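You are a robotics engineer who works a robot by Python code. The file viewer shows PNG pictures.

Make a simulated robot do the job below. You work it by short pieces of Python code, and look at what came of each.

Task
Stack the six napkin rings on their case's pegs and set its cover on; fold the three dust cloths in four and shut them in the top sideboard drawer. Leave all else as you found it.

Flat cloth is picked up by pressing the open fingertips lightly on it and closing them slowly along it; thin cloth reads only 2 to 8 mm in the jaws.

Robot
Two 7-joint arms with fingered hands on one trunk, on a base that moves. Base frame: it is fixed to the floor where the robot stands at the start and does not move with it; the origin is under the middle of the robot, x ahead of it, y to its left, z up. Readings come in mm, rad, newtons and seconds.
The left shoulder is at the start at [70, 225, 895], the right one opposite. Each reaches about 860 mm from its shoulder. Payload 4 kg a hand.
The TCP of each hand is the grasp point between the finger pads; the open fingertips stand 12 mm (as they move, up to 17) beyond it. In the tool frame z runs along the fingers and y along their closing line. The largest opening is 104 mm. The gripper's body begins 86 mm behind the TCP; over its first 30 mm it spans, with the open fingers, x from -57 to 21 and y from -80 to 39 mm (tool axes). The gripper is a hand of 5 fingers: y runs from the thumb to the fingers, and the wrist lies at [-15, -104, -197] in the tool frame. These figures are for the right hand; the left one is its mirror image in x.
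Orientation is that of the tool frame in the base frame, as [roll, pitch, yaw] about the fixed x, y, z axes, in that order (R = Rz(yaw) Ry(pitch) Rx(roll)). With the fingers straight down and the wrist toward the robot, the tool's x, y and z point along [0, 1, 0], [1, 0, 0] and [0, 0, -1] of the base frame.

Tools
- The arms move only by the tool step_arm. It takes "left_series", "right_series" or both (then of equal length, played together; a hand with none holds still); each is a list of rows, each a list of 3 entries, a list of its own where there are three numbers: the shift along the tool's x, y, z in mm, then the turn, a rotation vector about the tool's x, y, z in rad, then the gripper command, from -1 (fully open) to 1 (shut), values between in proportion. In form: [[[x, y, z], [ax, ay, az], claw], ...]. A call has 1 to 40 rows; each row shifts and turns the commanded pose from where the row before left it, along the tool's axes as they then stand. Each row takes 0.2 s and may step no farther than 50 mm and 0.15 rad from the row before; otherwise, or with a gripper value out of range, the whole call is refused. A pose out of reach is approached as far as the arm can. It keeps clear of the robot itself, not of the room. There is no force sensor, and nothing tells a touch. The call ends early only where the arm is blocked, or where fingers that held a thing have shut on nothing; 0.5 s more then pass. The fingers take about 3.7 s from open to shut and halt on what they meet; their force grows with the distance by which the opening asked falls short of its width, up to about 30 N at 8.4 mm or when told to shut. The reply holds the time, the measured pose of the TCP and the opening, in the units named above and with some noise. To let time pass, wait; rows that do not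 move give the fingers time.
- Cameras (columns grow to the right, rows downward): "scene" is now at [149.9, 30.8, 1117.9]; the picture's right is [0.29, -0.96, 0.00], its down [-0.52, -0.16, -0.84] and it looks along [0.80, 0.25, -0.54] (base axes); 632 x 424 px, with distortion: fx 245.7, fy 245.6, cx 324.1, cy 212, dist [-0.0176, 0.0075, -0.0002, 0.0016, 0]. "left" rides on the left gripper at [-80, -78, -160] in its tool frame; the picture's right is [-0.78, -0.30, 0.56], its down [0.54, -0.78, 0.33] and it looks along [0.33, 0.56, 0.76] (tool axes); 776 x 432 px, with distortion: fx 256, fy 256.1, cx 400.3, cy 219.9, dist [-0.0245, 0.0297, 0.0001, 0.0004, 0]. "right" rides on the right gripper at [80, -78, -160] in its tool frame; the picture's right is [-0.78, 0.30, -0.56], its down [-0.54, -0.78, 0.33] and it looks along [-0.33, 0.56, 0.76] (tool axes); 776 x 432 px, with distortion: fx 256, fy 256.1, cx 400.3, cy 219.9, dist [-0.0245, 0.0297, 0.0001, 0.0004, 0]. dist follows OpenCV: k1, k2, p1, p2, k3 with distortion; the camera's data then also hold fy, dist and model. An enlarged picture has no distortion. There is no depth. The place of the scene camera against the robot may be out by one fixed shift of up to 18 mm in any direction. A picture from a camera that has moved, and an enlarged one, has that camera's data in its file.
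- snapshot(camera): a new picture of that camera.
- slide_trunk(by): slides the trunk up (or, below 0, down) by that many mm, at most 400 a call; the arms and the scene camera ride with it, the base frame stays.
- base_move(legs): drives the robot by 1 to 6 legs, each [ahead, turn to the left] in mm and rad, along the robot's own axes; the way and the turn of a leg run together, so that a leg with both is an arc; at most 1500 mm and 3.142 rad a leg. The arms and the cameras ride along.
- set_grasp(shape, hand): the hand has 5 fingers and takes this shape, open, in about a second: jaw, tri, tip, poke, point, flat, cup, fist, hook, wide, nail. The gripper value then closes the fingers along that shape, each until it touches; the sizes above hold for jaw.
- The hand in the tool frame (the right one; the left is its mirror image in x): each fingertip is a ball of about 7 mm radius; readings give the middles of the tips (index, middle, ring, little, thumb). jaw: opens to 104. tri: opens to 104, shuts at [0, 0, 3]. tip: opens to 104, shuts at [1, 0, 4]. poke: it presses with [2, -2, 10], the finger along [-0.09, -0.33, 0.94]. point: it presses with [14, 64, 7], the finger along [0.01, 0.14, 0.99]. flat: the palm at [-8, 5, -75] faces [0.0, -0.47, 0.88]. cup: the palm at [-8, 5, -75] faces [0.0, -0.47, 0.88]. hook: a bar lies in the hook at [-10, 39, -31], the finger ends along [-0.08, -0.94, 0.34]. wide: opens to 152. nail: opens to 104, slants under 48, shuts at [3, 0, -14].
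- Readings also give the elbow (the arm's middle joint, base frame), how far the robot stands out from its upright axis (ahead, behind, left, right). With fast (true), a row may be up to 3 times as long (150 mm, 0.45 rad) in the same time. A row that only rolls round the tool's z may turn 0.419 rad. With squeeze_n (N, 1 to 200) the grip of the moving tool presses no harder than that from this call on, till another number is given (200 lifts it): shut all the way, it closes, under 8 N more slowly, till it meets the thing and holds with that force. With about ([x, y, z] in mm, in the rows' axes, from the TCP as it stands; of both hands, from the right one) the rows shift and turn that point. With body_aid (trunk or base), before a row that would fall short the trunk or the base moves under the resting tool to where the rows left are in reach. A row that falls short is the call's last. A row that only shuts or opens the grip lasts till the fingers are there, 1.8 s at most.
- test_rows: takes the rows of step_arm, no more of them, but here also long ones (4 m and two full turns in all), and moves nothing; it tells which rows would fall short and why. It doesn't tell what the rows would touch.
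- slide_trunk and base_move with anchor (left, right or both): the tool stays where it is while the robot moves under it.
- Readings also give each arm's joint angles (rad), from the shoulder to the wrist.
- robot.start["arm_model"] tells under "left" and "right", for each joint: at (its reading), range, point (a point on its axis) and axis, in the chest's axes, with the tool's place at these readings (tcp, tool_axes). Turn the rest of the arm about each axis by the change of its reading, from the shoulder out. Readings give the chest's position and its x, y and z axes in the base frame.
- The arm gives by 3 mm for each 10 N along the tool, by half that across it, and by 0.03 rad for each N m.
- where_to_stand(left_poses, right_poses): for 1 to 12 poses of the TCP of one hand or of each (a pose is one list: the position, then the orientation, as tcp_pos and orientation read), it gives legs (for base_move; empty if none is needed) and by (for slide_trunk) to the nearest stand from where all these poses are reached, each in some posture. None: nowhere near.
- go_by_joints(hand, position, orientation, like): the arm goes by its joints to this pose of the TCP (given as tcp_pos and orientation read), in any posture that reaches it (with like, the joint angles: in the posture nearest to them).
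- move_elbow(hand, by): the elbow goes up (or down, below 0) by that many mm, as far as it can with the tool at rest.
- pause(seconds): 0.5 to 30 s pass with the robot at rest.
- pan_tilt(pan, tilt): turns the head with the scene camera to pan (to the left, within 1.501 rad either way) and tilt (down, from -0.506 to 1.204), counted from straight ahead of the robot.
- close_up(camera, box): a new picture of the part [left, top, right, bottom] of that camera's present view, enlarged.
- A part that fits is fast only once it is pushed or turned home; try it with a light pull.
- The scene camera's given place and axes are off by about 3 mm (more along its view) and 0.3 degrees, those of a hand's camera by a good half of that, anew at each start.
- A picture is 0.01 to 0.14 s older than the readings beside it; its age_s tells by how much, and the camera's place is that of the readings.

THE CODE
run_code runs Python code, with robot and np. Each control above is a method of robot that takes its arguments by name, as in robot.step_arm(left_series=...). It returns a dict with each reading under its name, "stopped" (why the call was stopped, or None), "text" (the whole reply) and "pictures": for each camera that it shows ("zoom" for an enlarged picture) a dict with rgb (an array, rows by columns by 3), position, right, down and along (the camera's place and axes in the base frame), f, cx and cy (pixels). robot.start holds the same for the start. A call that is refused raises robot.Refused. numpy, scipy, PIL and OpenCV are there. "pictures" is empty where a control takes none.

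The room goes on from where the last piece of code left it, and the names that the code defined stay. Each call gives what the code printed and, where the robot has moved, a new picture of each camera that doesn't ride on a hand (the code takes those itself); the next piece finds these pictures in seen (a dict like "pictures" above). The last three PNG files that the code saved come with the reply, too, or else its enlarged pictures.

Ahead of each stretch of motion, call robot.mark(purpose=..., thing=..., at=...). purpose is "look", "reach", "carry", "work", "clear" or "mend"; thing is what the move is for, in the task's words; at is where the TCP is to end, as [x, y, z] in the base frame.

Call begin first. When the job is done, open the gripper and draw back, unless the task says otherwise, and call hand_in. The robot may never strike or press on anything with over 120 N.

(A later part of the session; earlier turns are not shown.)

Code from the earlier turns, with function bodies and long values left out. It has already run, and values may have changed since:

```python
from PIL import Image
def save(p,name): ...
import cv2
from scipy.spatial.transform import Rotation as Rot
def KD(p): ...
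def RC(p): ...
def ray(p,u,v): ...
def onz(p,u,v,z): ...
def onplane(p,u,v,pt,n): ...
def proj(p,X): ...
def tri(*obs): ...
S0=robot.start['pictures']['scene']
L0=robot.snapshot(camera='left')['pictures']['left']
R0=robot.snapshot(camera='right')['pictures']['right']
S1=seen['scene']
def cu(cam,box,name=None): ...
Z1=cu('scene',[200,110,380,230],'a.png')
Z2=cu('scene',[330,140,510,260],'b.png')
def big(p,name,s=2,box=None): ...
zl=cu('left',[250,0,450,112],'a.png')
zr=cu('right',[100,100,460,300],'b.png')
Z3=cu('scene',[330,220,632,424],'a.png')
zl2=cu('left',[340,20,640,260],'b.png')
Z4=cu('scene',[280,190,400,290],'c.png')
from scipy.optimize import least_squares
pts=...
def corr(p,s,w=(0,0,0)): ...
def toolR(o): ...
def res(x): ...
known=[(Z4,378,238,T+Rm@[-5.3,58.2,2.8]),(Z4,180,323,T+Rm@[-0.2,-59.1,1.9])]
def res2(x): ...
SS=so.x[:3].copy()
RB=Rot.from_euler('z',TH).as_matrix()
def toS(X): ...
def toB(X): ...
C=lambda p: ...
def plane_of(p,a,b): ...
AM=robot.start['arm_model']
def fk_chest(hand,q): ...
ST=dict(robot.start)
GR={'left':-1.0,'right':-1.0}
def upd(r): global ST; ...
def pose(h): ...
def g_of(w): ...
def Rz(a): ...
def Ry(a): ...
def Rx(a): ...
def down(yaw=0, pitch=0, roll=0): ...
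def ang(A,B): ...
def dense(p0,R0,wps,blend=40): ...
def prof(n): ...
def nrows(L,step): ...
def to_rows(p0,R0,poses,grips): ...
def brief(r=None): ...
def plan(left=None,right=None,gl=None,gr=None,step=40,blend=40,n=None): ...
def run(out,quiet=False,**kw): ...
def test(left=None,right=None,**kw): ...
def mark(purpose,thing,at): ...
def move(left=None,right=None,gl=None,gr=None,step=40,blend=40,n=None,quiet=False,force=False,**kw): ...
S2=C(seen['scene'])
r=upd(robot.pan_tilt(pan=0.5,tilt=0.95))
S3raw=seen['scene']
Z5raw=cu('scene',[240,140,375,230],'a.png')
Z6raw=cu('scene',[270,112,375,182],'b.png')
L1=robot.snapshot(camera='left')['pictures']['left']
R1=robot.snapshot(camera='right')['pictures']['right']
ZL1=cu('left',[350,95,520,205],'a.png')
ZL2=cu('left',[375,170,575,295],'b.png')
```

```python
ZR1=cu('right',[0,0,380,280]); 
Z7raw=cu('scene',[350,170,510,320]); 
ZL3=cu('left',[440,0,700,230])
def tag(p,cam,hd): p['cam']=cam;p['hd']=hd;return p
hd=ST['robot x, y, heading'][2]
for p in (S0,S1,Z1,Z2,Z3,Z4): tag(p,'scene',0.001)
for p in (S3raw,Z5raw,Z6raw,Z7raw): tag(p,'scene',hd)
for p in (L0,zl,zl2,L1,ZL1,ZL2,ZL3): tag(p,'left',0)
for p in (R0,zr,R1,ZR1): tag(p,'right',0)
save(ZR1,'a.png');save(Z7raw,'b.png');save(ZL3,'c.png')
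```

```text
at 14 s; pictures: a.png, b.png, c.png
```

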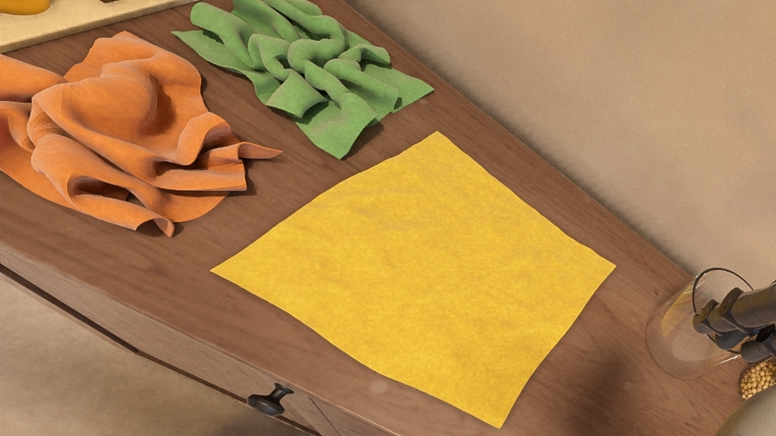

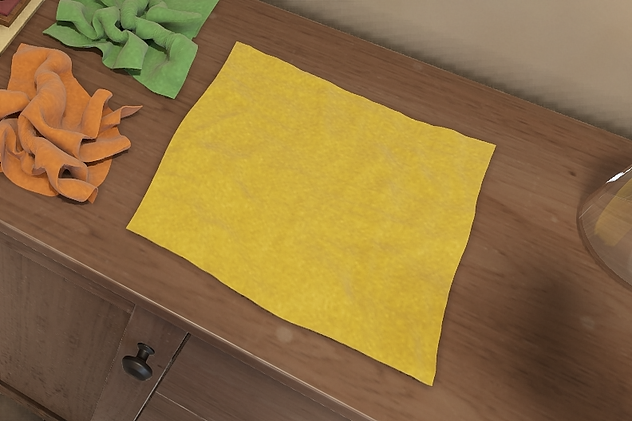

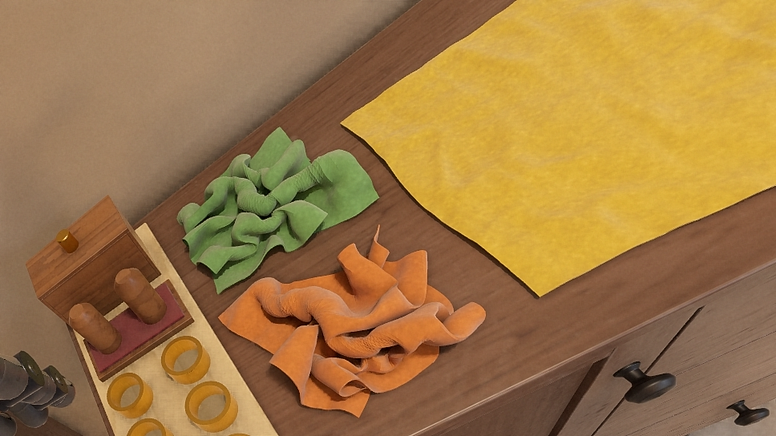

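```python
CAL={'scene':np.zeros(9),'left':np.zeros(6),'right':np.zeros(6)}
def CS(p,cal=None):
    c=(cal or CAL)[p['cam']]; q=dict(p); Rm=RC(p)
    pos=np.array(p['position'],float)+Rm@c[:3]
    if p['cam']=='scene': pos=pos+Rz(p['hd'])@c[6:9]
    Rm=RB.T@Rm@Rot.from_rotvec(c[3:6]/1000).as_matrix()
    q['position']=toS(pos); q['right'],q['down'],q['along']=Rm.T; return q
pts2={
'yFL':[(ZR1,210,270.5),(Z7raw,126,228.5),(ZL3,540,295.5)],
'yFR':[(ZR1,499,428),(Z7raw,432,385.5)],
'yBL':[(ZR1,438,131),(Z7raw,237,41.5),(ZL3,340.5,123.5)],
'yBR':[(ZR1,616,265.5),(Z7raw,495.5,145.5)],
'gFR':[(ZR1,340,158),(Z7raw,174,98),(ZL3,379,197)],
'gFL':[(ZR1,172,32),(Z7raw,42,32),(ZL1,554,239),(Z5raw,433,194)],
'otip':[(ZR1,282,152),(Z7raw,143,106),(ZL3,379,224),(Z5raw,601,318)],
'oBL':[(ZR1,125,31),(ZL1,554,287),(Z5raw,397,212.5)],
'spotb':[(ZR1,379,386),(Z7raw,283,335)],
'klb':[(ZR1,265,405),(Z7raw,137,368),(ZL3,650,388)],
'trFR':[(Z5raw,218,410),(ZL2,549,282)],
'trFL':[(Z5raw,29,311),(ZL2,286,410)],
'trBR':[(Z6raw,474,225),(ZL1,403,91)],
'cFL':[(Z6raw,179.5,105),(ZL1,179,247)],
'cFR':[(Z6raw,381,181),(ZL1,366,104)],
'cBR':[(Z6raw,440,112.5),(ZL1,325,32.5)],
'cBL':[(Z6raw,245,43),(ZL1,153,175)],
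'cFRb':[(Z6raw,376,305),(ZL1,436,197)],
'cknob':[(Z6raw,309,75),(ZL1,230,116)],
'pegL':[(Z6raw,180,183),(ZL1,260,275),(Z5raw,281,12)],
'pegR':[(Z6raw,281,222),(ZL1,357,202),(Z5raw,359,42)],
'bFR':[(Z6raw,304,395),(ZL1,500,287),(Z5raw,377,177)],
'bFL':[(Z6raw,110,311),(ZL1,306,414),(Z5raw,226,112)],
'bBR':[(Z6raw,365,320),(ZL1,451,208),(Z5raw,424,119)],
'rL1':[(Z5raw,99,275.5),(ZL2,306,316)],'rL2':[(Z5raw,161,210),(ZL2,262,216)],'rL3':[(Z5raw,218,151),(ZL2,224,128)],
'rR1':[(Z5raw,192,322),(ZL2,431,249)],'rR2':[(Z5raw,252,253),(ZL2,375,148)],'rR3':[(Z5raw,306,189.5),(ZL2,328,62)],
}
def fproj(q,X):
    Xc=(X-q['position'])@RC(q); x=Xc[:2]/Xc[2]
    if 'dist' in q:
        k=q['dist'];r2=x@x; x=x*(1+k[0]*r2+k[1]*r2*r2)+np.array([2*k[2]*x[0]*x[1]+k[3]*(r2+2*x[0]**2),k[2]*(r2+2*x[1]**2)+2*k[3]*x[0]*x[1]])
    return np.array([q['f']*x[0]+q['cx'],q.get('fy',q['f'])*x[1]+q['cy']])
ALL={**pts,**pts2}
KNOWN=[(p,u,v,toS(X),1.5) for p,u,v,X in known]
def bundle():
    global CAL,PS
    names=list(ALL)
    unp=lambda x:{'scene':x[:9],'left':x[9:15],'right':x[15:21]}
    def rs(x):
        cal=unp(x);out=[];cache={}
        def g(p):
            if id(p) not in cache: cache[id(p)]=CS(p,cal)
            return cache[id(p)]
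        for i,n in enumerate(names):
            X=x[21+3*i:24+3*i]
            for p,u,v in ALL[n]:
                q=g(p); out+=list((fproj(q,X)-[u,v])/(1.0 if n in pts2 else 2.0))
        for p,u,v,X,sg in KNOWN:
            q=g(p); out+=list((fproj(q,X)-[u,v])/q['f']*np.linalg.norm(X-q['position'])/sg)
        out+=list(x[:9]/[2,2,4,4,4,4,12,12,12])+list(x[9:21]/([1.2,1.2,2,2.5,2.5,2.5]*2))
        return np.array(out)
    x0=np.concatenate([CAL['scene'],CAL['left'],CAL['right']]+[tri(*[(CS(p),u,v) for p,u,v in ALL[n]])[0] for n in names])
    so=least_squares(rs,x0,loss='soft_l1'); CAL=unp(so.x.copy()); PS={n:so.x[21+3*i:24+3*i] for i,n in enumerate(names)}
    print(CAL,np.sqrt((so.fun**2).mean()),np.abs(so.fun).max())
CAL['scene'][6:9]=SS
bundle()
for n in PS: print(n,PS[n].round(1),tri(*[(CS(p),u,v) for p,u,v in ALL[n]])[1])
```

```text
{'scene': array([  0.604,   1.967,  -1.714,  -3.162,   1.458,  -4.596,  -2.258,  -0.258, -15.152]), 'left': array([-0.843, -1.835, -0.292,  2.153,  1.272, -2.1  ]), 'right': array([ 0.006, -0.149,  0.154,  1.632, -0.345,  0.781])} 0.38802435638697286 1.5295753729776227
k1 [-24.1   2.  663.3] [0.8, 0.9, 1.6, 2.5]
k2 [-24.5   1.6 429.1] [1.2, 0.8, 1.9, 3.5]
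k3 [-25.4   1.1 194.6] [1.5, 0.8, 1.9, 4.0]
kl [-24.7 259.6 664.3] [0.9, 1.1, 1.2, 1.5]
kr [ -22.5 -259.4  656.8] [0.3, 0.3]
d1BL [ -2.6 229.2 550.7] [0.8, 0.8]
d1BR [  -1.8 -226.2  546. ] [0.6, 0.6]
d2BR [  -0.7 -228.1  304.9] [2.1, 0.7, 2.0]
d2BL [  0.8 227.8 312.6] [0.8, 0.8]
spot [ 20.1 162.6 803.2] [0.2, 0.7, 0.7]
spot2 [  61.6 -145.2  798.5] [0.0, 0.0]
ybl [314.8 311.4 807.2] [0.0, 0.0]
ybr [314.6  34.3 807.5] [0.4, 0.4]
g1 [199.2 340.  810.5] [0.2, 0.2]
g2 [374.3 354.7 806.9] [0.6, 0.6]
yFL [ 46.  321.6 808.6] [0.3, 0.4, 0.7]
yFR [ 39.5  43.5 813.2] [0.1, 0.1]
yBL [329.1 310.9 805.1] [0.4, 0.2, 0.4]
yBR [320.3  32.  810.8] [0.1, 0.1]
gFR [212.9 341.5 809.1] [0.2, 0.2, 0.2]
gFL [228.1 511.9 806.2] [0.4, 0.5, 0.4, 0.1]
otip [173.9 363.8 824.8] [0.9, 0.3, 0.8, 0.3]
oBL [201.2 525.1 805.9] [0.3, 0.5, 0.4]
spotb [ 24.6 160.4 801.7] [0.4, 0.4]
klb [-19.6 258.5 662.6] [0.5, 0.6, 0.6]
trFR [  5.7 538.9 808.5] [0.5, 0.5]
trFL [  7.7 687.7 807.3] [0.2, 0.2]
trBR [393.9 535.8 807.7] [0.1, 0.1]
cFL [301.2 678.8 898.6] [0.4, 0.4]
cFR [300.7 552.5 897.3] [0.3, 0.3]
cBR [366.3 551.5 899. ] [0.0, 0.0]
cBL [370.4 679.5 896.5] [0.1, 0.1]
cFRb [300.  552.  810.8] [0.2, 0.2]
cknob [332.2 614.4 921.4] [0.4, 0.4]
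pegL [244.7 641.5 899.1] [0.2, 0.2, 0.2]
pegR [244.5 580.  899.4] [0.1, 0.3, 0.2]
bFR [210.9 547.4 820.2] [0.2, 0.2, 0.0]
bFL [211.9 673.9 820.7] [0.3, 0.9, 0.6]
bBR [278.6 547.6 818.8] [0.3, 0.1, 0.2]
rL1 [ 37.9 647.9 835.6] [0.2, 0.2]
rL2 [102.2 647.9 834.6] [0.3, 0.3]
rL3 [166.9 647.7 833.2] [0.2, 0.2]
rR1 [ 37.6 576.3 835.5] [0.3, 0.3]
rR2 [102.5 576.3 833.7] [0.1, 0.1]
rR3 [165.6 575.6 834.2] [0.3, 0.3]
at 14 s; pictures: none, as the robot has not moved
```

```python
def circ(c,r,n=72):
    a=np.linspace(0,2*np.pi,n); return np.array(c)+np.stack([r*np.cos(a),r*np.sin(a),0*a],1)
def overlay(q,curves,name,s=2,box=None,pts=()):
    im=cv2.resize(q['rgb'],None,fx=s,fy=s,interpolation=cv2.INTER_CUBIC).copy()
    cols=[(0,255,255),(255,0,255),(0,255,0),(255,255,255),(0,0,255)]
    for i,cv in enumerate(curves):
        uv=(np.array([fproj(q,np.array(X,float)) for X in cv])+0.5)*s-0.5
        cv2.polylines(im,[np.round(uv*16).astype(np.int32)],False,cols[i%5],1,cv2.LINE_AA,4)
    for X in pts:
        uv=(fproj(q,np.array(X,float))+0.5)*s-0.5; cv2.drawMarker(im,tuple(int(round(x)) for x in uv),(255,0,0),cv2.MARKER_CROSS,10,1)
    if box: im=im[int(box[1]*s):int(box[3]*s),int(box[0]*s):int(box[2]*s)]
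    Image.fromarray(im).save(name)
def rect(c,a,b,yaw=0): return [np.array(c)+Rz(yaw)@[i*a/2,j*b/2,0] for i,j in[(1,1),(1,-1),(-1,-1),(-1,1),(1,1)]]
cur=[]
for n in['rL1','rL2','rL3','rR1','rR2','rR3']:
    c=PS[n].copy(); cur+=[circ(c,23),circ(c,18.5),circ([c[0],c[1],809],23)]
for n in['pegL','pegR']:
    c=PS[n]; cur+=[circ(c,9),circ(c-[0,0,12],17),circ([c[0],c[1],824],17)]
overlay(CS(Z5raw),cur,'a.png',3,[0,0,440,421]);overlay(CS(ZL2),cur,'b.png',2);overlay(CS(ZL1),cur,'c.png',2)
```

```text
at 14 s; pictures: a.png, b.png, c.png
```

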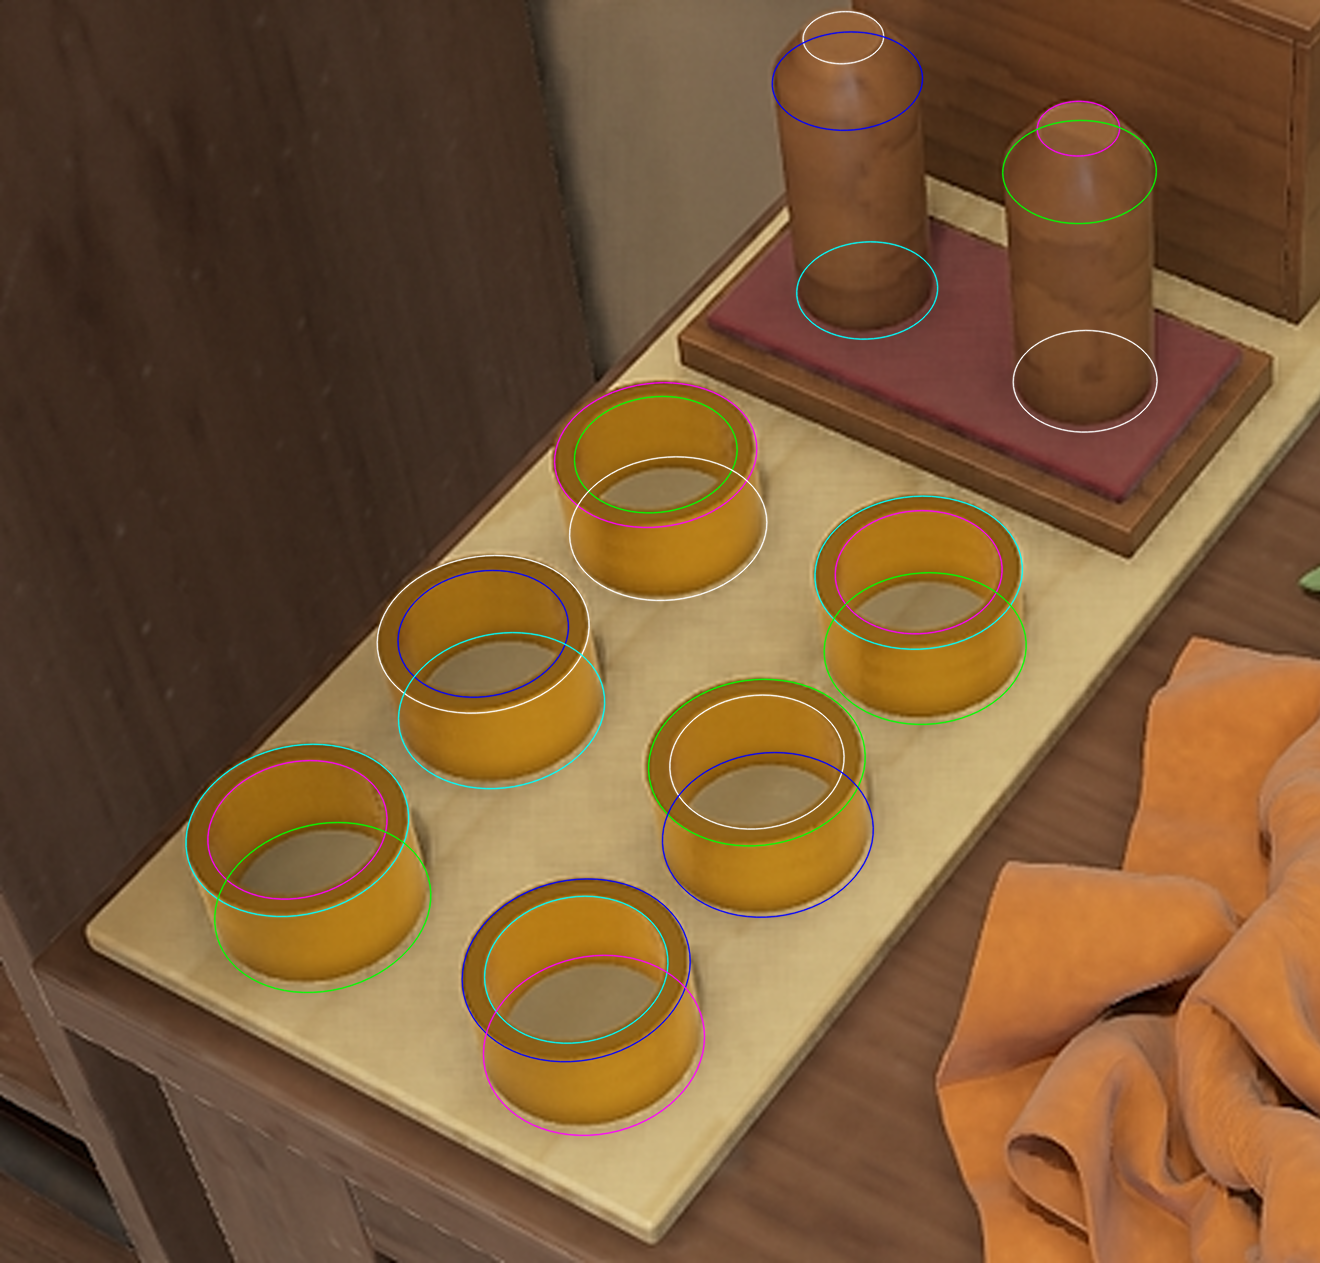

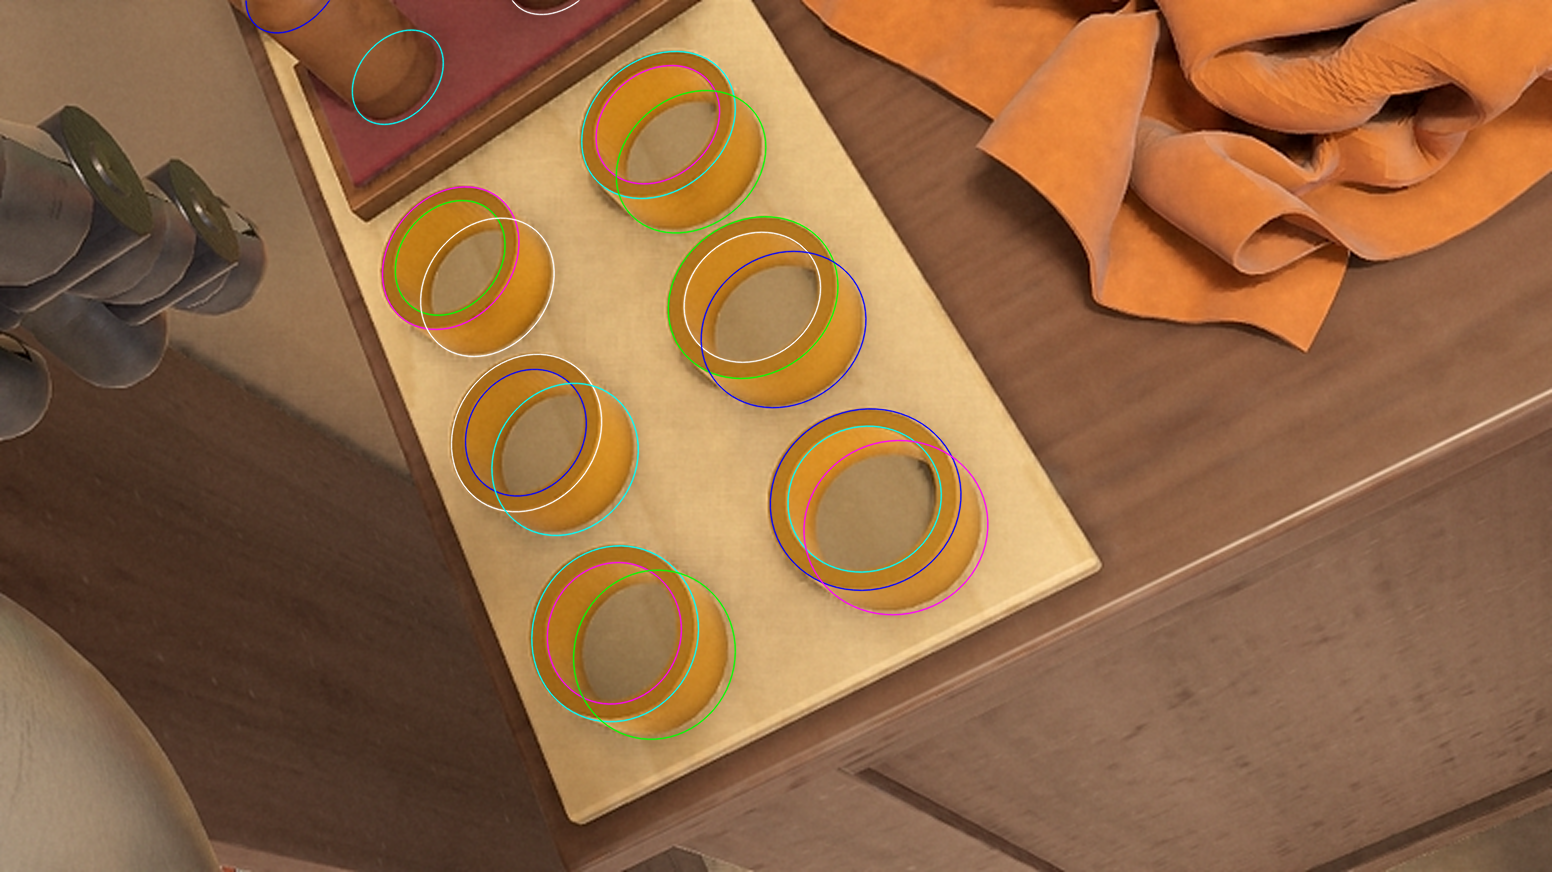

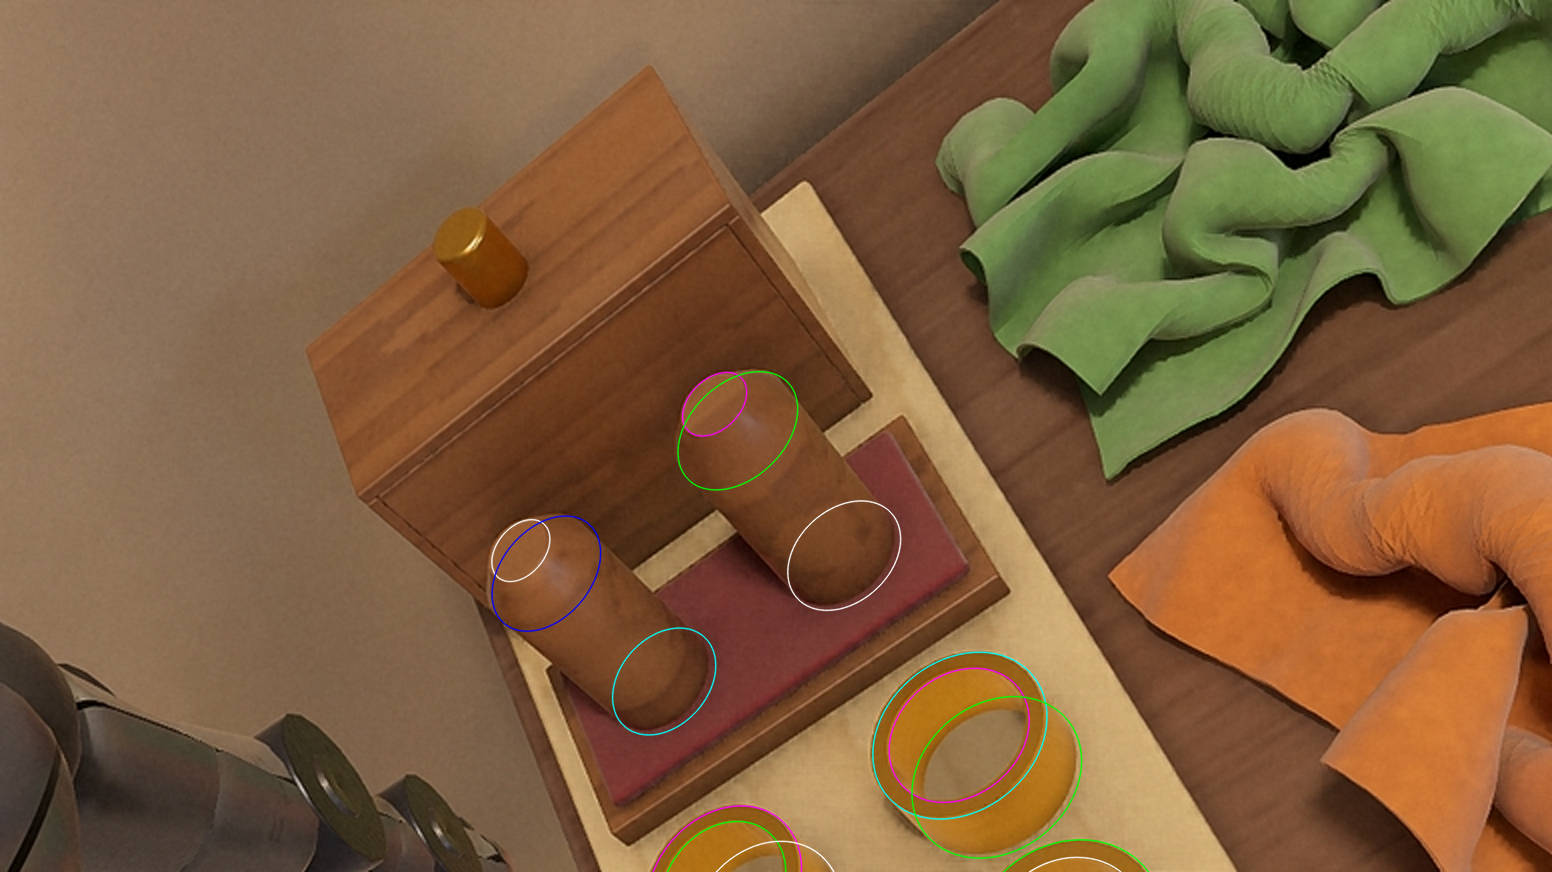

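```python
def snap(cam,name=None):
    p=robot.snapshot(camera=cam)['pictures'][cam]; tag(p,cam,ST['robot x, y, heading'][2])
    if name: save(p,name)
    return p
def cu(cam,box,name=None):
    z=robot.close_up(camera=cam,box=[int(b) for b in box])['pictures']['zoom']; tag(z,cam,ST['robot x, y, heading'][2])
    if name: save(z,name)
    return z
mark('reach','napkin ring',[166,576,828])
r=upd(robot.set_grasp(shape='tri',hand='left')); print(ST['left_fingertips'],ST['left_width'])
cu('scene',[130,70,280,190],'a.png'); cu('left',[260,140,520,390],'b.png');
```

```text
[[-8.4, 57.4, 2.9], [9.8, 58.8, 5.0], [24.9, -7.4, -54.0], [36.3, -9.2, -57.4], [0.5, -59.6, 2.4]] 102.2
at 15 s; pictures: scene, a.png, b.png
```

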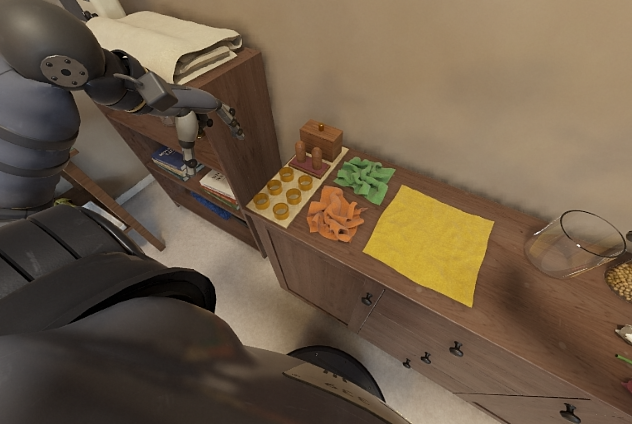

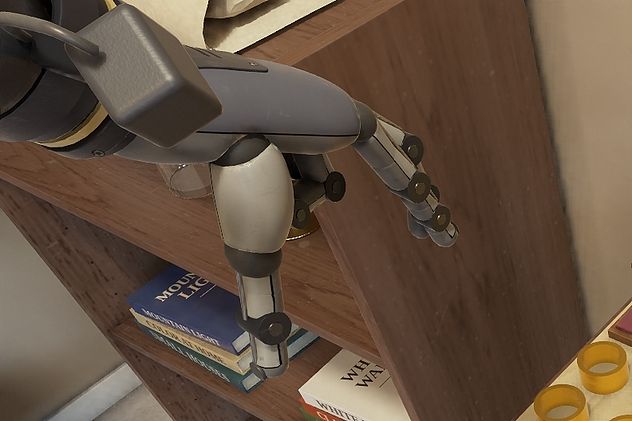

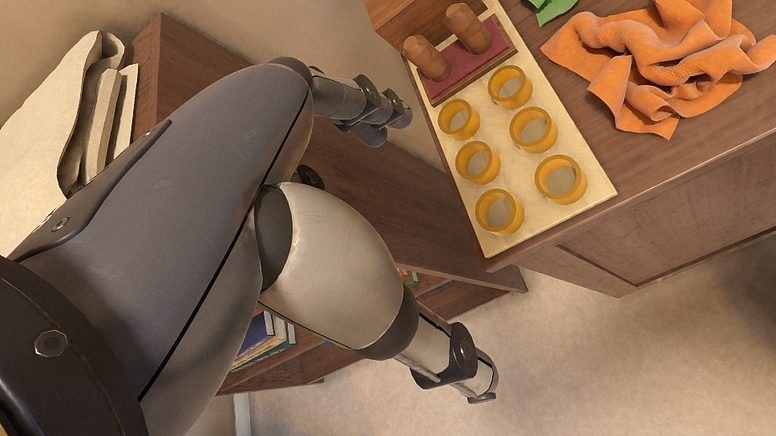

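```python
RG=down(np.radians(42))
rings={n:np.array([PS[n][0],PS[n][1],829.5]) for n in['rR1','rL1','rR2','rL2','rR3','rL3']}
def tips(h):
    p,R=pose(h); return np.array([p+R@np.array(f) for f in ST[h+'_fingertips']])
c=rings['rR1']
mark('reach','napkin ring',c)
r=move(left=[(c+[0,0,110],RG),(c+[0,0,35],RG)],gl=g_of(62))
print(ST['left_fingertips'])
A=cu('scene',[230,130,340,240],'a.png'); B=cu('left',[300,140,560,340],'b.png')
cur=[circ(PS[n],23) for n in rings]
overlay(CS(B),cur,'b.png',1.5,pts=tips('left')); overlay(CS(A),cur,'a.png',2,pts=tips('left'))
```

```text
Traceback (most recent call last):
  File "code17", line 8, in <module>
    r=move(left=[(c+[0,0,110],RG),(c+[0,0,35],RG)],gl=g_of(62))
  File "code10", line 5, in move
    if 'fall short' in t and not force: raise RuntimeError(t)
                                        ^^^^^^^^^^^^^^^^^^^^^
RuntimeError: left hand would fall short: row 1, 2, 3, 4, 5, 6, 7 (row 1: joint 4 at its end (1 is at the shoulder); short by 9.0 mm and 0.035 rad; another posture of the arm reaches the last pose; with body_aid the robot looks for a place from which the rows are in reach)
left fingertips at the last pose, as now bent (base frame): [[314.0, 739.0, 862.0], [297.0, 744.0, 861.0], [267.0, 683.0, 919.0], [255.0, 683.0, 922.0], [280.0, 626.0, 863.0]]
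at 15 s; pictures: scene
```

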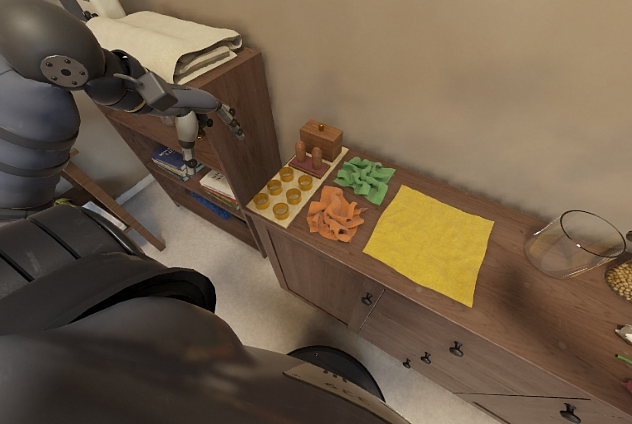

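```python
w=[([45,610,1050],down(0.15)),(c+[5,5,100],RG),(c+[0,0,35],RG)]
r=move(left=w,gl=g_of(62))
print(ST['left_fingertips'])
A=cu('scene',[230,130,340,240],'a.png'); B=cu('left',[300,140,560,340],'b.png')
cur=[circ(PS[n],23) for n in rings]
overlay(CS(B),cur,'b.png',1.5,pts=tips('left')); overlay(CS(A),cur,'a.png',2,pts=tips('left'))
```

```text
left [ 36.7 576.9 863.6] z [-0.003  0.    -1.   ] y [ 0.741  0.671 -0.002] w 61.6 q [-1.147, 2.238, 0.363, 2.236, 0.567, -1.161, 2.429] elb [-119.  710. 1295.]
right [  12.7   -6.5 1129.5] z [-0.004  0.002 -1.   ] y [ 1.     0.023 -0.004] w 103.7 q [1.682, 1.288, -1.211, 2.512, -1.777, 1.593, -1.946] elb [-188. -308. 1245.]
t 17.4 base [-377.3  225.4] 0.017 chest z 1225.5 stopped None
["left joints allow a turn about the tool's z of: [2.967, -0.698]"]
[[-8.5, 38.3, 3.4], [8.9, 38.2, 4.4], [25.3, -6.2, -55.4], [35.8, -7.4, -61.4], [0.0, -38.5, 3.2]]
at 17 s; pictures: scene, b.png, a.png
```

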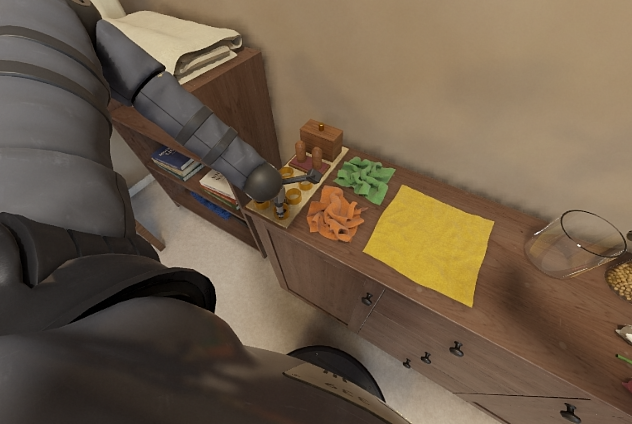

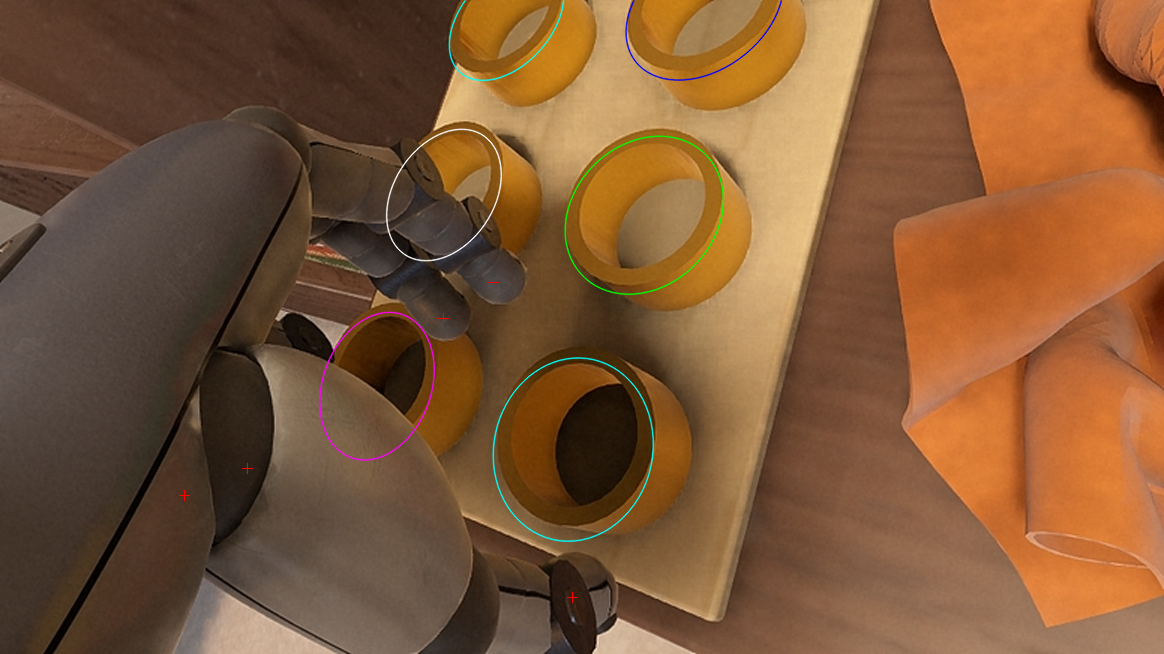

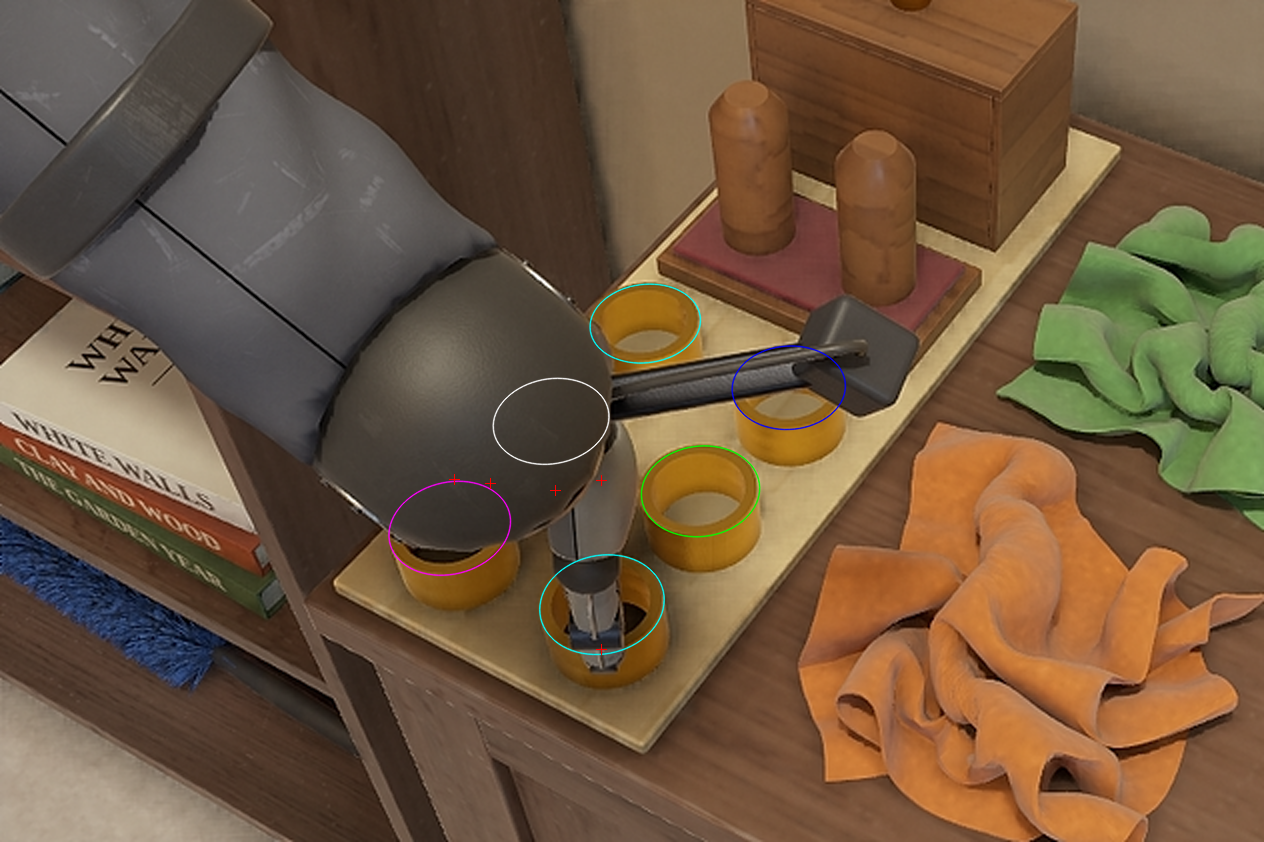

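```python
qB=CS(B)
for n,d in(('rR1',(2,-12.5)),('rR2',(3,-9)),('rR3',(1,-7)),('rL2',(3,-7))):
    uv=fproj(qB,PS[n])+np.array(d)/1.5; pts2[n].append((B,*uv))
pts2['trFR'].append((B,717/1.5,616/1.5))
tp=tips('left')
KNOWN+=[(B,497/1.5,277/1.5,tp[0],0.6),(B,441/1.5,313/1.5,tp[1],0.6),(A,601/2,655/2,tp[4],1.5)]
ALL={**pts,**pts2}
bundle()
for n in pts2: print(n,PS[n].round(1),tri(*[(CS(p),u,v) for p,u,v in ALL[n]])[1])
```

```text
{'scene': array([  0.296,   1.563,  -2.721,  -1.214,   1.156,  -5.574,  -2.203,  -0.264, -16.697]), 'left': array([-1.253, -0.03 ,  0.902,  4.892, -1.101, -2.815]), 'right': array([-0.081, -0.52 ,  0.925,  3.423, -0.01 ,  1.065])} 0.4468637836429247 2.3400654449854326
yFL [ 47.7 322.8 806.5] [0.3, 0.3, 0.5]
yFR [ 41.3  43.7 811.6] [0.1, 0.1]
yBL [331.6 312.1 803.9] [0.4, 0.2, 0.4]
yBR [323.   32.4 809.4] [0.1, 0.1]
gFR [215.  342.8 807.6] [0.2, 0.2, 0.3]
gFL [230.3 513.8 804.8] [0.4, 0.5, 0.4, 0.1]
otip [176.  365.2 823.2] [0.9, 0.4, 0.7, 0.3]
oBL [203.3 527.1 804.4] [0.3, 0.5, 0.4]
spotb [ 26.3 161.  800.1] [0.4, 0.4]
klb [-17.7 259.6 659.6] [0.6, 0.8, 0.6]
trFR [  7.9 541.2 804.4] [0.5, 0.7, 0.2]
trFL [  9.1 690.2 805.2] [0.2, 0.2]
trBR [396.2 537.7 807.1] [0.2, 0.2]
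cFL [303.1 681.1 898. ] [0.4, 0.4]
cFR [302.8 554.4 896.4] [0.3, 0.3]
cBR [368.4 553.4 898.5] [0.1, 0.1]
cBL [372.3 681.7 896.2] [0.2, 0.2]
cFRb [302.3 553.9 809.7] [0.2, 0.2]
cknob [334.3 616.5 920.8] [0.4, 0.4]
pegL [246.7 643.7 898.1] [0.2, 0.2, 0.2]
pegR [246.6 582.1 898.3] [0.2, 0.4, 0.2]
bFR [213.1 549.4 818.7] [0.2, 0.2, 0.0]
bFL [213.9 676.3 819.4] [0.3, 0.9, 0.7]
bBR [280.8 549.6 817.6] [0.3, 0.1, 0.2]
rL1 [ 39.4 650.3 833.7] [0.2, 0.2]
rL2 [104.  650.4 832.6] [0.4, 0.4, 0.1]
rL3 [168.8 650.  831.7] [0.1, 0.1]
rR1 [ 39.5 578.7 833.3] [0.3, 0.5, 0.3]
rR2 [104.6 578.5 831.4] [0.2, 0.2, 0.1]
rR3 [167.2 577.6 832.9] [0.4, 0.3, 0.1]
at 17 s; pictures: none, as the robot has not moved
```

```python
rings={'rR1':[39.6,578.6],'rL1':[39.6,650.3],'rR2':[104.3,578.4],'rL2':[104.2,650.2],'rR3':[168.3,578.0],'rL3':[168.8,650.0]}
rings={k:np.array(v+[827.0]) for k,v in rings.items()}
pegs={'L':np.array([246.7,643.7,0]),'R':np.array([246.6,582.1,0])}
Z=lambda z:np.array([0,0,z],float)
def grip(h,g,**kw):
    r=upd(robot.step_arm(**{h+'_series':[[[0,0,0],[0,0,0],g]]},**kw)); GR[h]=g; return r
c=rings['rR1']
move(left=[(c,RG)],step=20,quiet=True)
print(pose('left')[0])
r=grip('left',1,squeeze_n=8); brief(r); print(ST['left_fingertips'])
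B=cu('left',[300,140,560,340],'b.png')
```

```text
Traceback (most recent call last):
  File "code20", line 9, in <module>
    move(left=[(c,RG)],step=20,quiet=True)
    ~~~~^^^^^^^^^^^^^^^^^^^^^^^^^^^^^^^^^^
  File "code10", line 5, in move
    if 'fall short' in t and not force: raise RuntimeError(t)
                                        ^^^^^^^^^^^^^^^^^^^^^
RuntimeError: left hand would fall short: row 2 (row 2: joint 1, 2 at its end (1 is at the shoulder); short by 6.0 mm and 0.0 rad; another posture of the arm reaches the last pose; with body_aid the robot looks for a place from which the rows are in reach)
left fingertips at the last pose, as now bent (base frame): [[312.0, 722.0, 824.0], [294.0, 726.0, 824.0], [268.0, 686.0, 883.0], [258.0, 687.0, 890.0], [286.0, 649.0, 825.0]]
at 17 s; pictures: scene
```

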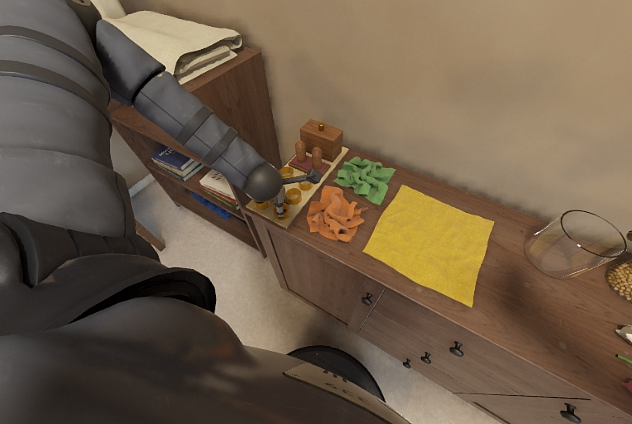

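```python
LIM=np.array(AM['left']['range'])
def chest():
    return toS(ST['chest position']), RB.T@np.array(ST['chest axes']).T
def fk(h,q,ch=None):
    c,Rc=ch or chest(); t,R,P_,A_=fk_chest(h,q); return c+Rc@t,Rc@R,P_@Rc.T+c,A_@Rc.T
def ik(h,p,R,q0,ch=None,it=60):
    q=np.array(q0,float)
    for _ in range(it):
        t,Q,P_,A_=fk(h,q,ch); e=np.concatenate([(p-t)/300,Rot.from_matrix(R@Q.T).as_rotvec()])
        if np.linalg.norm(e)<1e-4: break
        J=np.vstack([np.cross(A_,t-P_).T/300,A_.T])
        dq=J.T@np.linalg.solve(J@J.T+1e-3*np.eye(6),e); dq*=min(1,0.5/np.abs(dq).max())
        q=np.clip(q+dq,LIM[:,0],LIM[:,1])
    return q,np.linalg.norm(e)
def margin(q): return np.min(np.minimum(q-LIM[:,0],LIM[:,1]-q))
def sols(h,p,R,n=60,ch=None):
    rng=np.random.default_rng(0);out=[]
    for _ in range(n):
        q,e=ik(h,np.array(p,float),R,rng.uniform(LIM[:,0],LIM[:,1]),ch)
        if e<1e-3: out.append(q)
    return sorted(out,key=lambda q:(q[5]>0,q[0]))
for p,R in[(rings['rR1']+Z(100),RG),(pegs['L']+Z(860),RG),([320,310,810],down(-0.3))]:
    print(p)
    for q in sols('left',p,R,50): print('  ',q.round(2),round(margin(q),2),fk('left',q)[2][3].round())
```

```text
[ 39.6 578.6 927. ]
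   [-1.15  1.95  0.69  2.32  0.7  -1.35  2.05] 0.0 [-191.  757. 1265.]
   [-0.96  2.08  0.43  2.32  0.72 -1.25  2.18] 0.19 [-170.  739. 1308.]
   [-0.87  2.2   0.29  2.32  0.73 -1.16  2.29] 0.19 [-153.  718. 1339.]
   [-0.79  2.57  0.04  2.32  0.69 -0.9   2.63] 0.0 [-106.  635. 1407.]
   [ 0.06  0.63 -0.07  2.32  0.14 -1.89  0.98] 0.12 [-280.  645.  959.]
   [ 0.07  0.33  0.08  2.32 -0.08 -1.9   0.64] 0.11 [-275.  560.  915.]
   [ 0.14 -0.08  0.29  2.32 -0.37 -1.8   0.2 ] 0.19 [-246.  431.  902.]
   [ 0.28 -0.4   0.5   2.32 -0.55 -1.64 -0.13] 0.0 [-209.  334.  935.]
   [ 0.34  1.15 -0.59  2.32  0.49 -1.7   1.55] 0.19 [-254.  750. 1096.]
   [ 1.42  1.31 -1.81  2.33  0.64 -1.49  1.88] 0.19 [-217.  768. 1206.]
   [ 2.08  1.15 -2.57  2.33  0.71 -1.32  2.1 ] 0.0 [-184.  751. 1281.]
   [ 2.08  1.15 -2.57  2.33  0.71 -1.32  2.1 ] 0.0 [-184.  751. 1281.]
   [ 2.08  1.15 -2.57  2.33  0.71 -1.32  2.1 ] 0.0 [-184.  751. 1281.]
   [-1.13  1.96  0.66  2.32 -2.44  1.35 -1.08] 0.02 [-190.  756. 1269.]
   [-0.95  2.09  0.42  2.32 -2.42  1.24 -0.95] 0.19 [-169.  737. 1310.]
   [ 0.1   0.82 -0.19  2.32 -2.86  1.85 -1.95] 0.0 [-276.  691. 1000.]
   [ 0.11  0.05  0.22  2.32  2.86  1.85 -2.8 ] 0.0 [-258.  473.  900.]
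   [ 0.16 -0.14  0.32  2.32  2.74  1.78 -3.  ] 0.0 [-241.  414.  905.]
   [ 0.26  1.09 -0.47  2.32 -2.69  1.74 -1.66] 0.18 [-260.  742. 1075.]
   [ 0.29  1.12 -0.52  2.32 -2.67  1.72 -1.63] 0.19 [-258.  746. 1084.]
   [ 0.31  1.13 -0.55  2.32 -2.66  1.71 -1.62] 0.19 [-256.  748. 1089.]
   [ 1.05  1.31 -1.4   2.32 -2.53  1.55 -1.35] 0.19 [-228.  768. 1177.]
   [ 1.61  1.29 -2.02  2.32 -2.48  1.46 -1.22] 0.19 [-211.  766. 1221.]
   [ 2.08  1.15 -2.57  2.32 -2.43  1.32 -1.04] 0.0 [-184.  751. 1281.]
[246.7 643.7 860. ]
   [ 0.54  0.28  0.04  1.39 -0.13 -1.4   0.58] 0.61 [-135.  547.  964.]
   [ 0.58  0.04  0.34  1.38 -0.37 -1.34  0.33] 0.44 [-116.  476.  961.]
   [ 0.67  0.69 -0.59  1.39  0.32 -1.36  1.05] 0.65 [-142.  658. 1032.]
   [ 1.02 -0.39  1.24  1.38 -0.92 -0.94 -0.24] 0.01 [ -41.  348. 1068.]
   [ 1.22  0.91 -1.56  1.39  0.73 -1.12  1.47] 0.89 [-112.  704. 1151.]
   [ 1.56  0.85 -2.1   1.39  0.9  -0.95  1.66] 0.47 [ -87.  693. 1212.]
   [ 1.59 -0.33  2.15  1.38 -1.26 -0.42 -0.66] 0.08 [   7.  368. 1220.]
   [ 1.78  0.7  -2.53  1.39  1.06 -0.76  1.83] 0.03 [ -60.  662. 1263.]
   [ 1.79  0.69 -2.57  1.39  1.07 -0.74  1.84] 0.0 [ -58.  658. 1267.]
   [ 1.79  0.69 -2.57  1.39  1.07 -0.74  1.84] 0.0 [ -58.  658. 1267.]
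   [ 0.56  0.13  0.22  1.38  2.86  1.37 -2.71] 0.0 [-124.  504.  959.]
   [ 0.64  0.66 -0.51  1.38 -2.86  1.37 -2.14] 0.0 [-143.  649. 1022.]
   [ 0.67 -0.13  0.59  1.38  2.59  1.24 -3.  ] 0.0 [-95. 424. 978.]
   [ 0.72  0.75 -0.7   1.38 -2.75  1.33 -2.03] 0.11 [-140.  670. 1047.]
   [ 0.76  0.78 -0.79  1.38 -2.71  1.31 -1.98] 0.15 [-138.  677. 1058.]
   [ 0.92 -0.35  1.07  1.39  2.31  1.02  2.99] 0.01 [ -54.  360. 1041.]
   [ 1.39  0.9  -1.82  1.38 -2.33  1.04 -1.58] 0.53 [-101.  702. 1180.]
   [ 1.79  0.69 -2.57  1.38 -2.07  0.74 -1.3 ] 0.0 [ -58.  659. 1267.]
   [ 1.79  0.69 -2.57  1.38 -2.07  0.74 -1.3 ] 0.0 [ -58.  659. 1267.]
   [ 1.79  0.69 -2.57  1.38 -2.07  0.74 -1.3 ] 0.0 [ -58.  659. 1267.]
   [ 1.79 -0.12  2.57  1.39  1.84  0.13  2.16] 0.0 [  12.  429. 1282.]
[320, 310, 810]
   [ 0.72 -0.22  0.04  0.95 -0.04 -1.04 -0.25] 0.18 [-84. 384. 996.]
   [ 0.75 -0.38  0.36  0.95 -0.26 -1.02 -0.44] 0.03 [ -86.  342. 1012.]
   [ 1.2   0.27 -1.61  0.95  0.98 -0.68  0.62] 0.68 [ -13.  528. 1108.]
   [ 1.57  0.06 -2.57  0.95  1.61 -0.25  0.89] 0.0 [  17.  469. 1208.]
   [ 0.76 -0.4   0.43  0.95  2.85  1.01  2.66] 0.0 [ -85.  335. 1016.]
   [ 0.76 -0.4   0.43  0.95  2.85  1.01  2.66] 0.0 [ -85.  335. 1016.]
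   [ 0.81  0.08 -0.62  0.95 -2.74  0.98 -3.  ] 0.0 [ -63.  472. 1010.]
   [ 0.81  0.08 -0.62  0.95 -2.74  0.98 -3.  ] 0.0 [ -63.  472. 1010.]
   [ 1.01  0.24 -1.17  0.95 -2.41  0.84 -2.72] 0.28 [ -35.  518. 1058.]
   [ 1.24  0.27 -1.69  0.95 -2.12  0.65 -2.49] 0.51 [  -9.  527. 1117.]
   [ 1.57  0.06 -2.57  0.95 -1.53  0.25 -2.26] 0.0 [  17.  469. 1208.]
at 17 s; pictures: none, as the robot has not moved
```

```python
qn=np.array(ST['left_joint angles'])
for zs,ze in[(940,930),(990,950)]:
    ps=np.array([39.6,578.6,zs]);pe=np.array([39.6,578.6,ze])
    qs,e=ik('left',ps,RG,qn)
    for like in([0.34,1.15,-0.59,2.32,0.49,-1.7,1.55],[0.8,1.28,-1.1,2.32,0.6,-1.6,1.75]):
        qe,e2=ik('left',pe,RG,like); print(qs.round(2),qe.round(2),e,e2)
        for a in np.linspace(0,1,6):
            t,Q,P_,_=fk('left',qs+(qe-qs)*a); print('   ',t.round(),round(ang(Q,RG),2),P_[3].round())
print('shelf',tri((CS(S3raw),256,45),(CS(L1),261,147)), tri((CS(S3raw),181,95),(CS(tag(S2,'scene',0.001) if False else S1),156,84)))
for u,v in[(256,45),(181,95)]: print(onz(CS(S3raw),u,v,1055))
print(onz(CS(L1),261,147,1055))
```

```text
[-0.83  2.17  0.3   2.34  0.77 -1.18  2.24] [ 0.35  1.16 -0.58  2.33  0.5  -1.71  1.55] 3.4474013248196864e-06 7.481673262977732e-07
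    [ 40. 579. 940.] 0.0 [-164.  724. 1341.]
    [ 30. 648. 962.] 0.15 [-230.  757. 1322.]
    [ 13. 680. 962.] 0.22 [-279.  777. 1277.]
    [  6. 676. 947.] 0.22 [-301.  782. 1216.]
    [ 16. 639. 931.] 0.14 [-292.  773. 1151.]
    [ 40. 579. 930.] 0.0 [-254.  751. 1096.]
[-0.83  2.17  0.3   2.34  0.77 -1.18  2.24] [ 0.8   1.29 -1.11  2.33  0.59 -1.6   1.73] 3.4474013248196864e-06 7.783501849360427e-07
    [ 40. 579. 940.] 0.0 [-164.  724. 1341.]
    [ 24. 661. 966.] 0.19 [-235.  754. 1335.]
    [  1. 695. 963.] 0.28 [-287.  774. 1297.]
    [ -6. 683. 943.] 0.28 [-304.  782. 1242.]
    [ 10. 638. 927.] 0.18 [-285.  779. 1188.]
    [ 40. 579. 930.] 0.0 [-236.  766. 1156.]
[-0.62  2.15  0.28  2.38  0.93 -1.2   2.11] [ 0.39  1.16 -0.55  2.35  0.55 -1.75  1.53] 6.061354115775166e-05 2.2005902707387597e-05
    [ 40. 579. 990.] 0.0 [-195.  727. 1365.]
    [  30.  636. 1000.] 0.12 [-250.  759. 1332.]
    [ 16. 664. 992.] 0.18 [-287.  777. 1279.]
    [ 12. 660. 973.] 0.18 [-300.  782. 1216.]
    [ 20. 630. 956.] 0.12 [-287.  774. 1154.]
    [ 40. 579. 950.] 0.0 [-250.  752. 1102.]
[-0.62  2.15  0.28  2.38  0.93 -1.2   2.11] [ 0.83  1.3  -1.08  2.35  0.65 -1.63  1.71] 6.061354115775166e-05 6.406212564049934e-06
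    [ 40. 579. 990.] 0.0 [-195.  727. 1365.]
    [  23.  648. 1002.] 0.16 [-258.  756. 1344.]
    [  5. 676. 991.] 0.25 [-297.  774. 1298.]
    [  1. 667. 969.] 0.24 [-306.  782. 1243.]
    [ 15. 629. 951.] 0.16 [-283.  780. 1193.]
    [ 40. 579. 950.] 0.0 [-235.  767. 1162.]
shelf (array([ 372.677,  867.984, 1077.567]), [11.2, 11.2]) (array([  96.063,  889.545, 1054.607]), [10.5, 10.5])
[ 441.788  936.371 1055.   ]
[  92.676  902.931 1055.   ]
[ 402.607  885.299 1055.   ]
at 17 s; pictures: none, as the robot has not moved
```

```python
def eul(R): return [float(x) for x in Rot.from_matrix(RB@R).as_euler('xyz')]
def gbj(h,p,R,like):
    r=upd(robot.go_by_joints(hand=h,position=[float(x) for x in toB(p)],orientation=eul(R),like=[float(x) for x in like])); brief(r); return r
c=rings['rR1']
mark('mend','napkin ring',c+Z(90))
move(left=[(c+Z(105),RG)],quiet=True)
qe,e=ik('left',c+Z(90),RG,[0.34,1.1,-0.59,2.32,0.49,-1.7,1.55])
gbj('left',c+Z(90),RG,qe)
test(left=[(c,RG),(c+Z(110),RG),(pegs['L']+Z(940),RG),(pegs['L']+Z(860),RG)])
```

```text
left [ 40.2 578.2 916.9] z [-0.004  0.003 -1.   ] y [ 0.746  0.666 -0.   ] w 61.6 q [0.302, 1.127, -0.567, 2.311, 0.454, -1.695, 1.529] elb [-257.  746. 1087.]
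right [  13.2   -7.  1129. ] z [-0.004  0.002 -1.   ] y [ 1.     0.021 -0.004] w 103.7 q [1.682, 1.288, -1.211, 2.512, -1.778, 1.593, -1.946] elb [-188. -308. 1245.]
t 21.0 base [-377.3  225.4] 0.017 chest z 1225.8 stopped None
15 every row is in reach
left fingertips at the last pose, as now bent (base frame): [[441.0, 896.0, 857.0], [423.0, 900.0, 856.0], [398.0, 859.0, 915.0], [387.0, 861.0, 922.0], [415.0, 822.0, 858.0]]
at 21 s; pictures: scene
```

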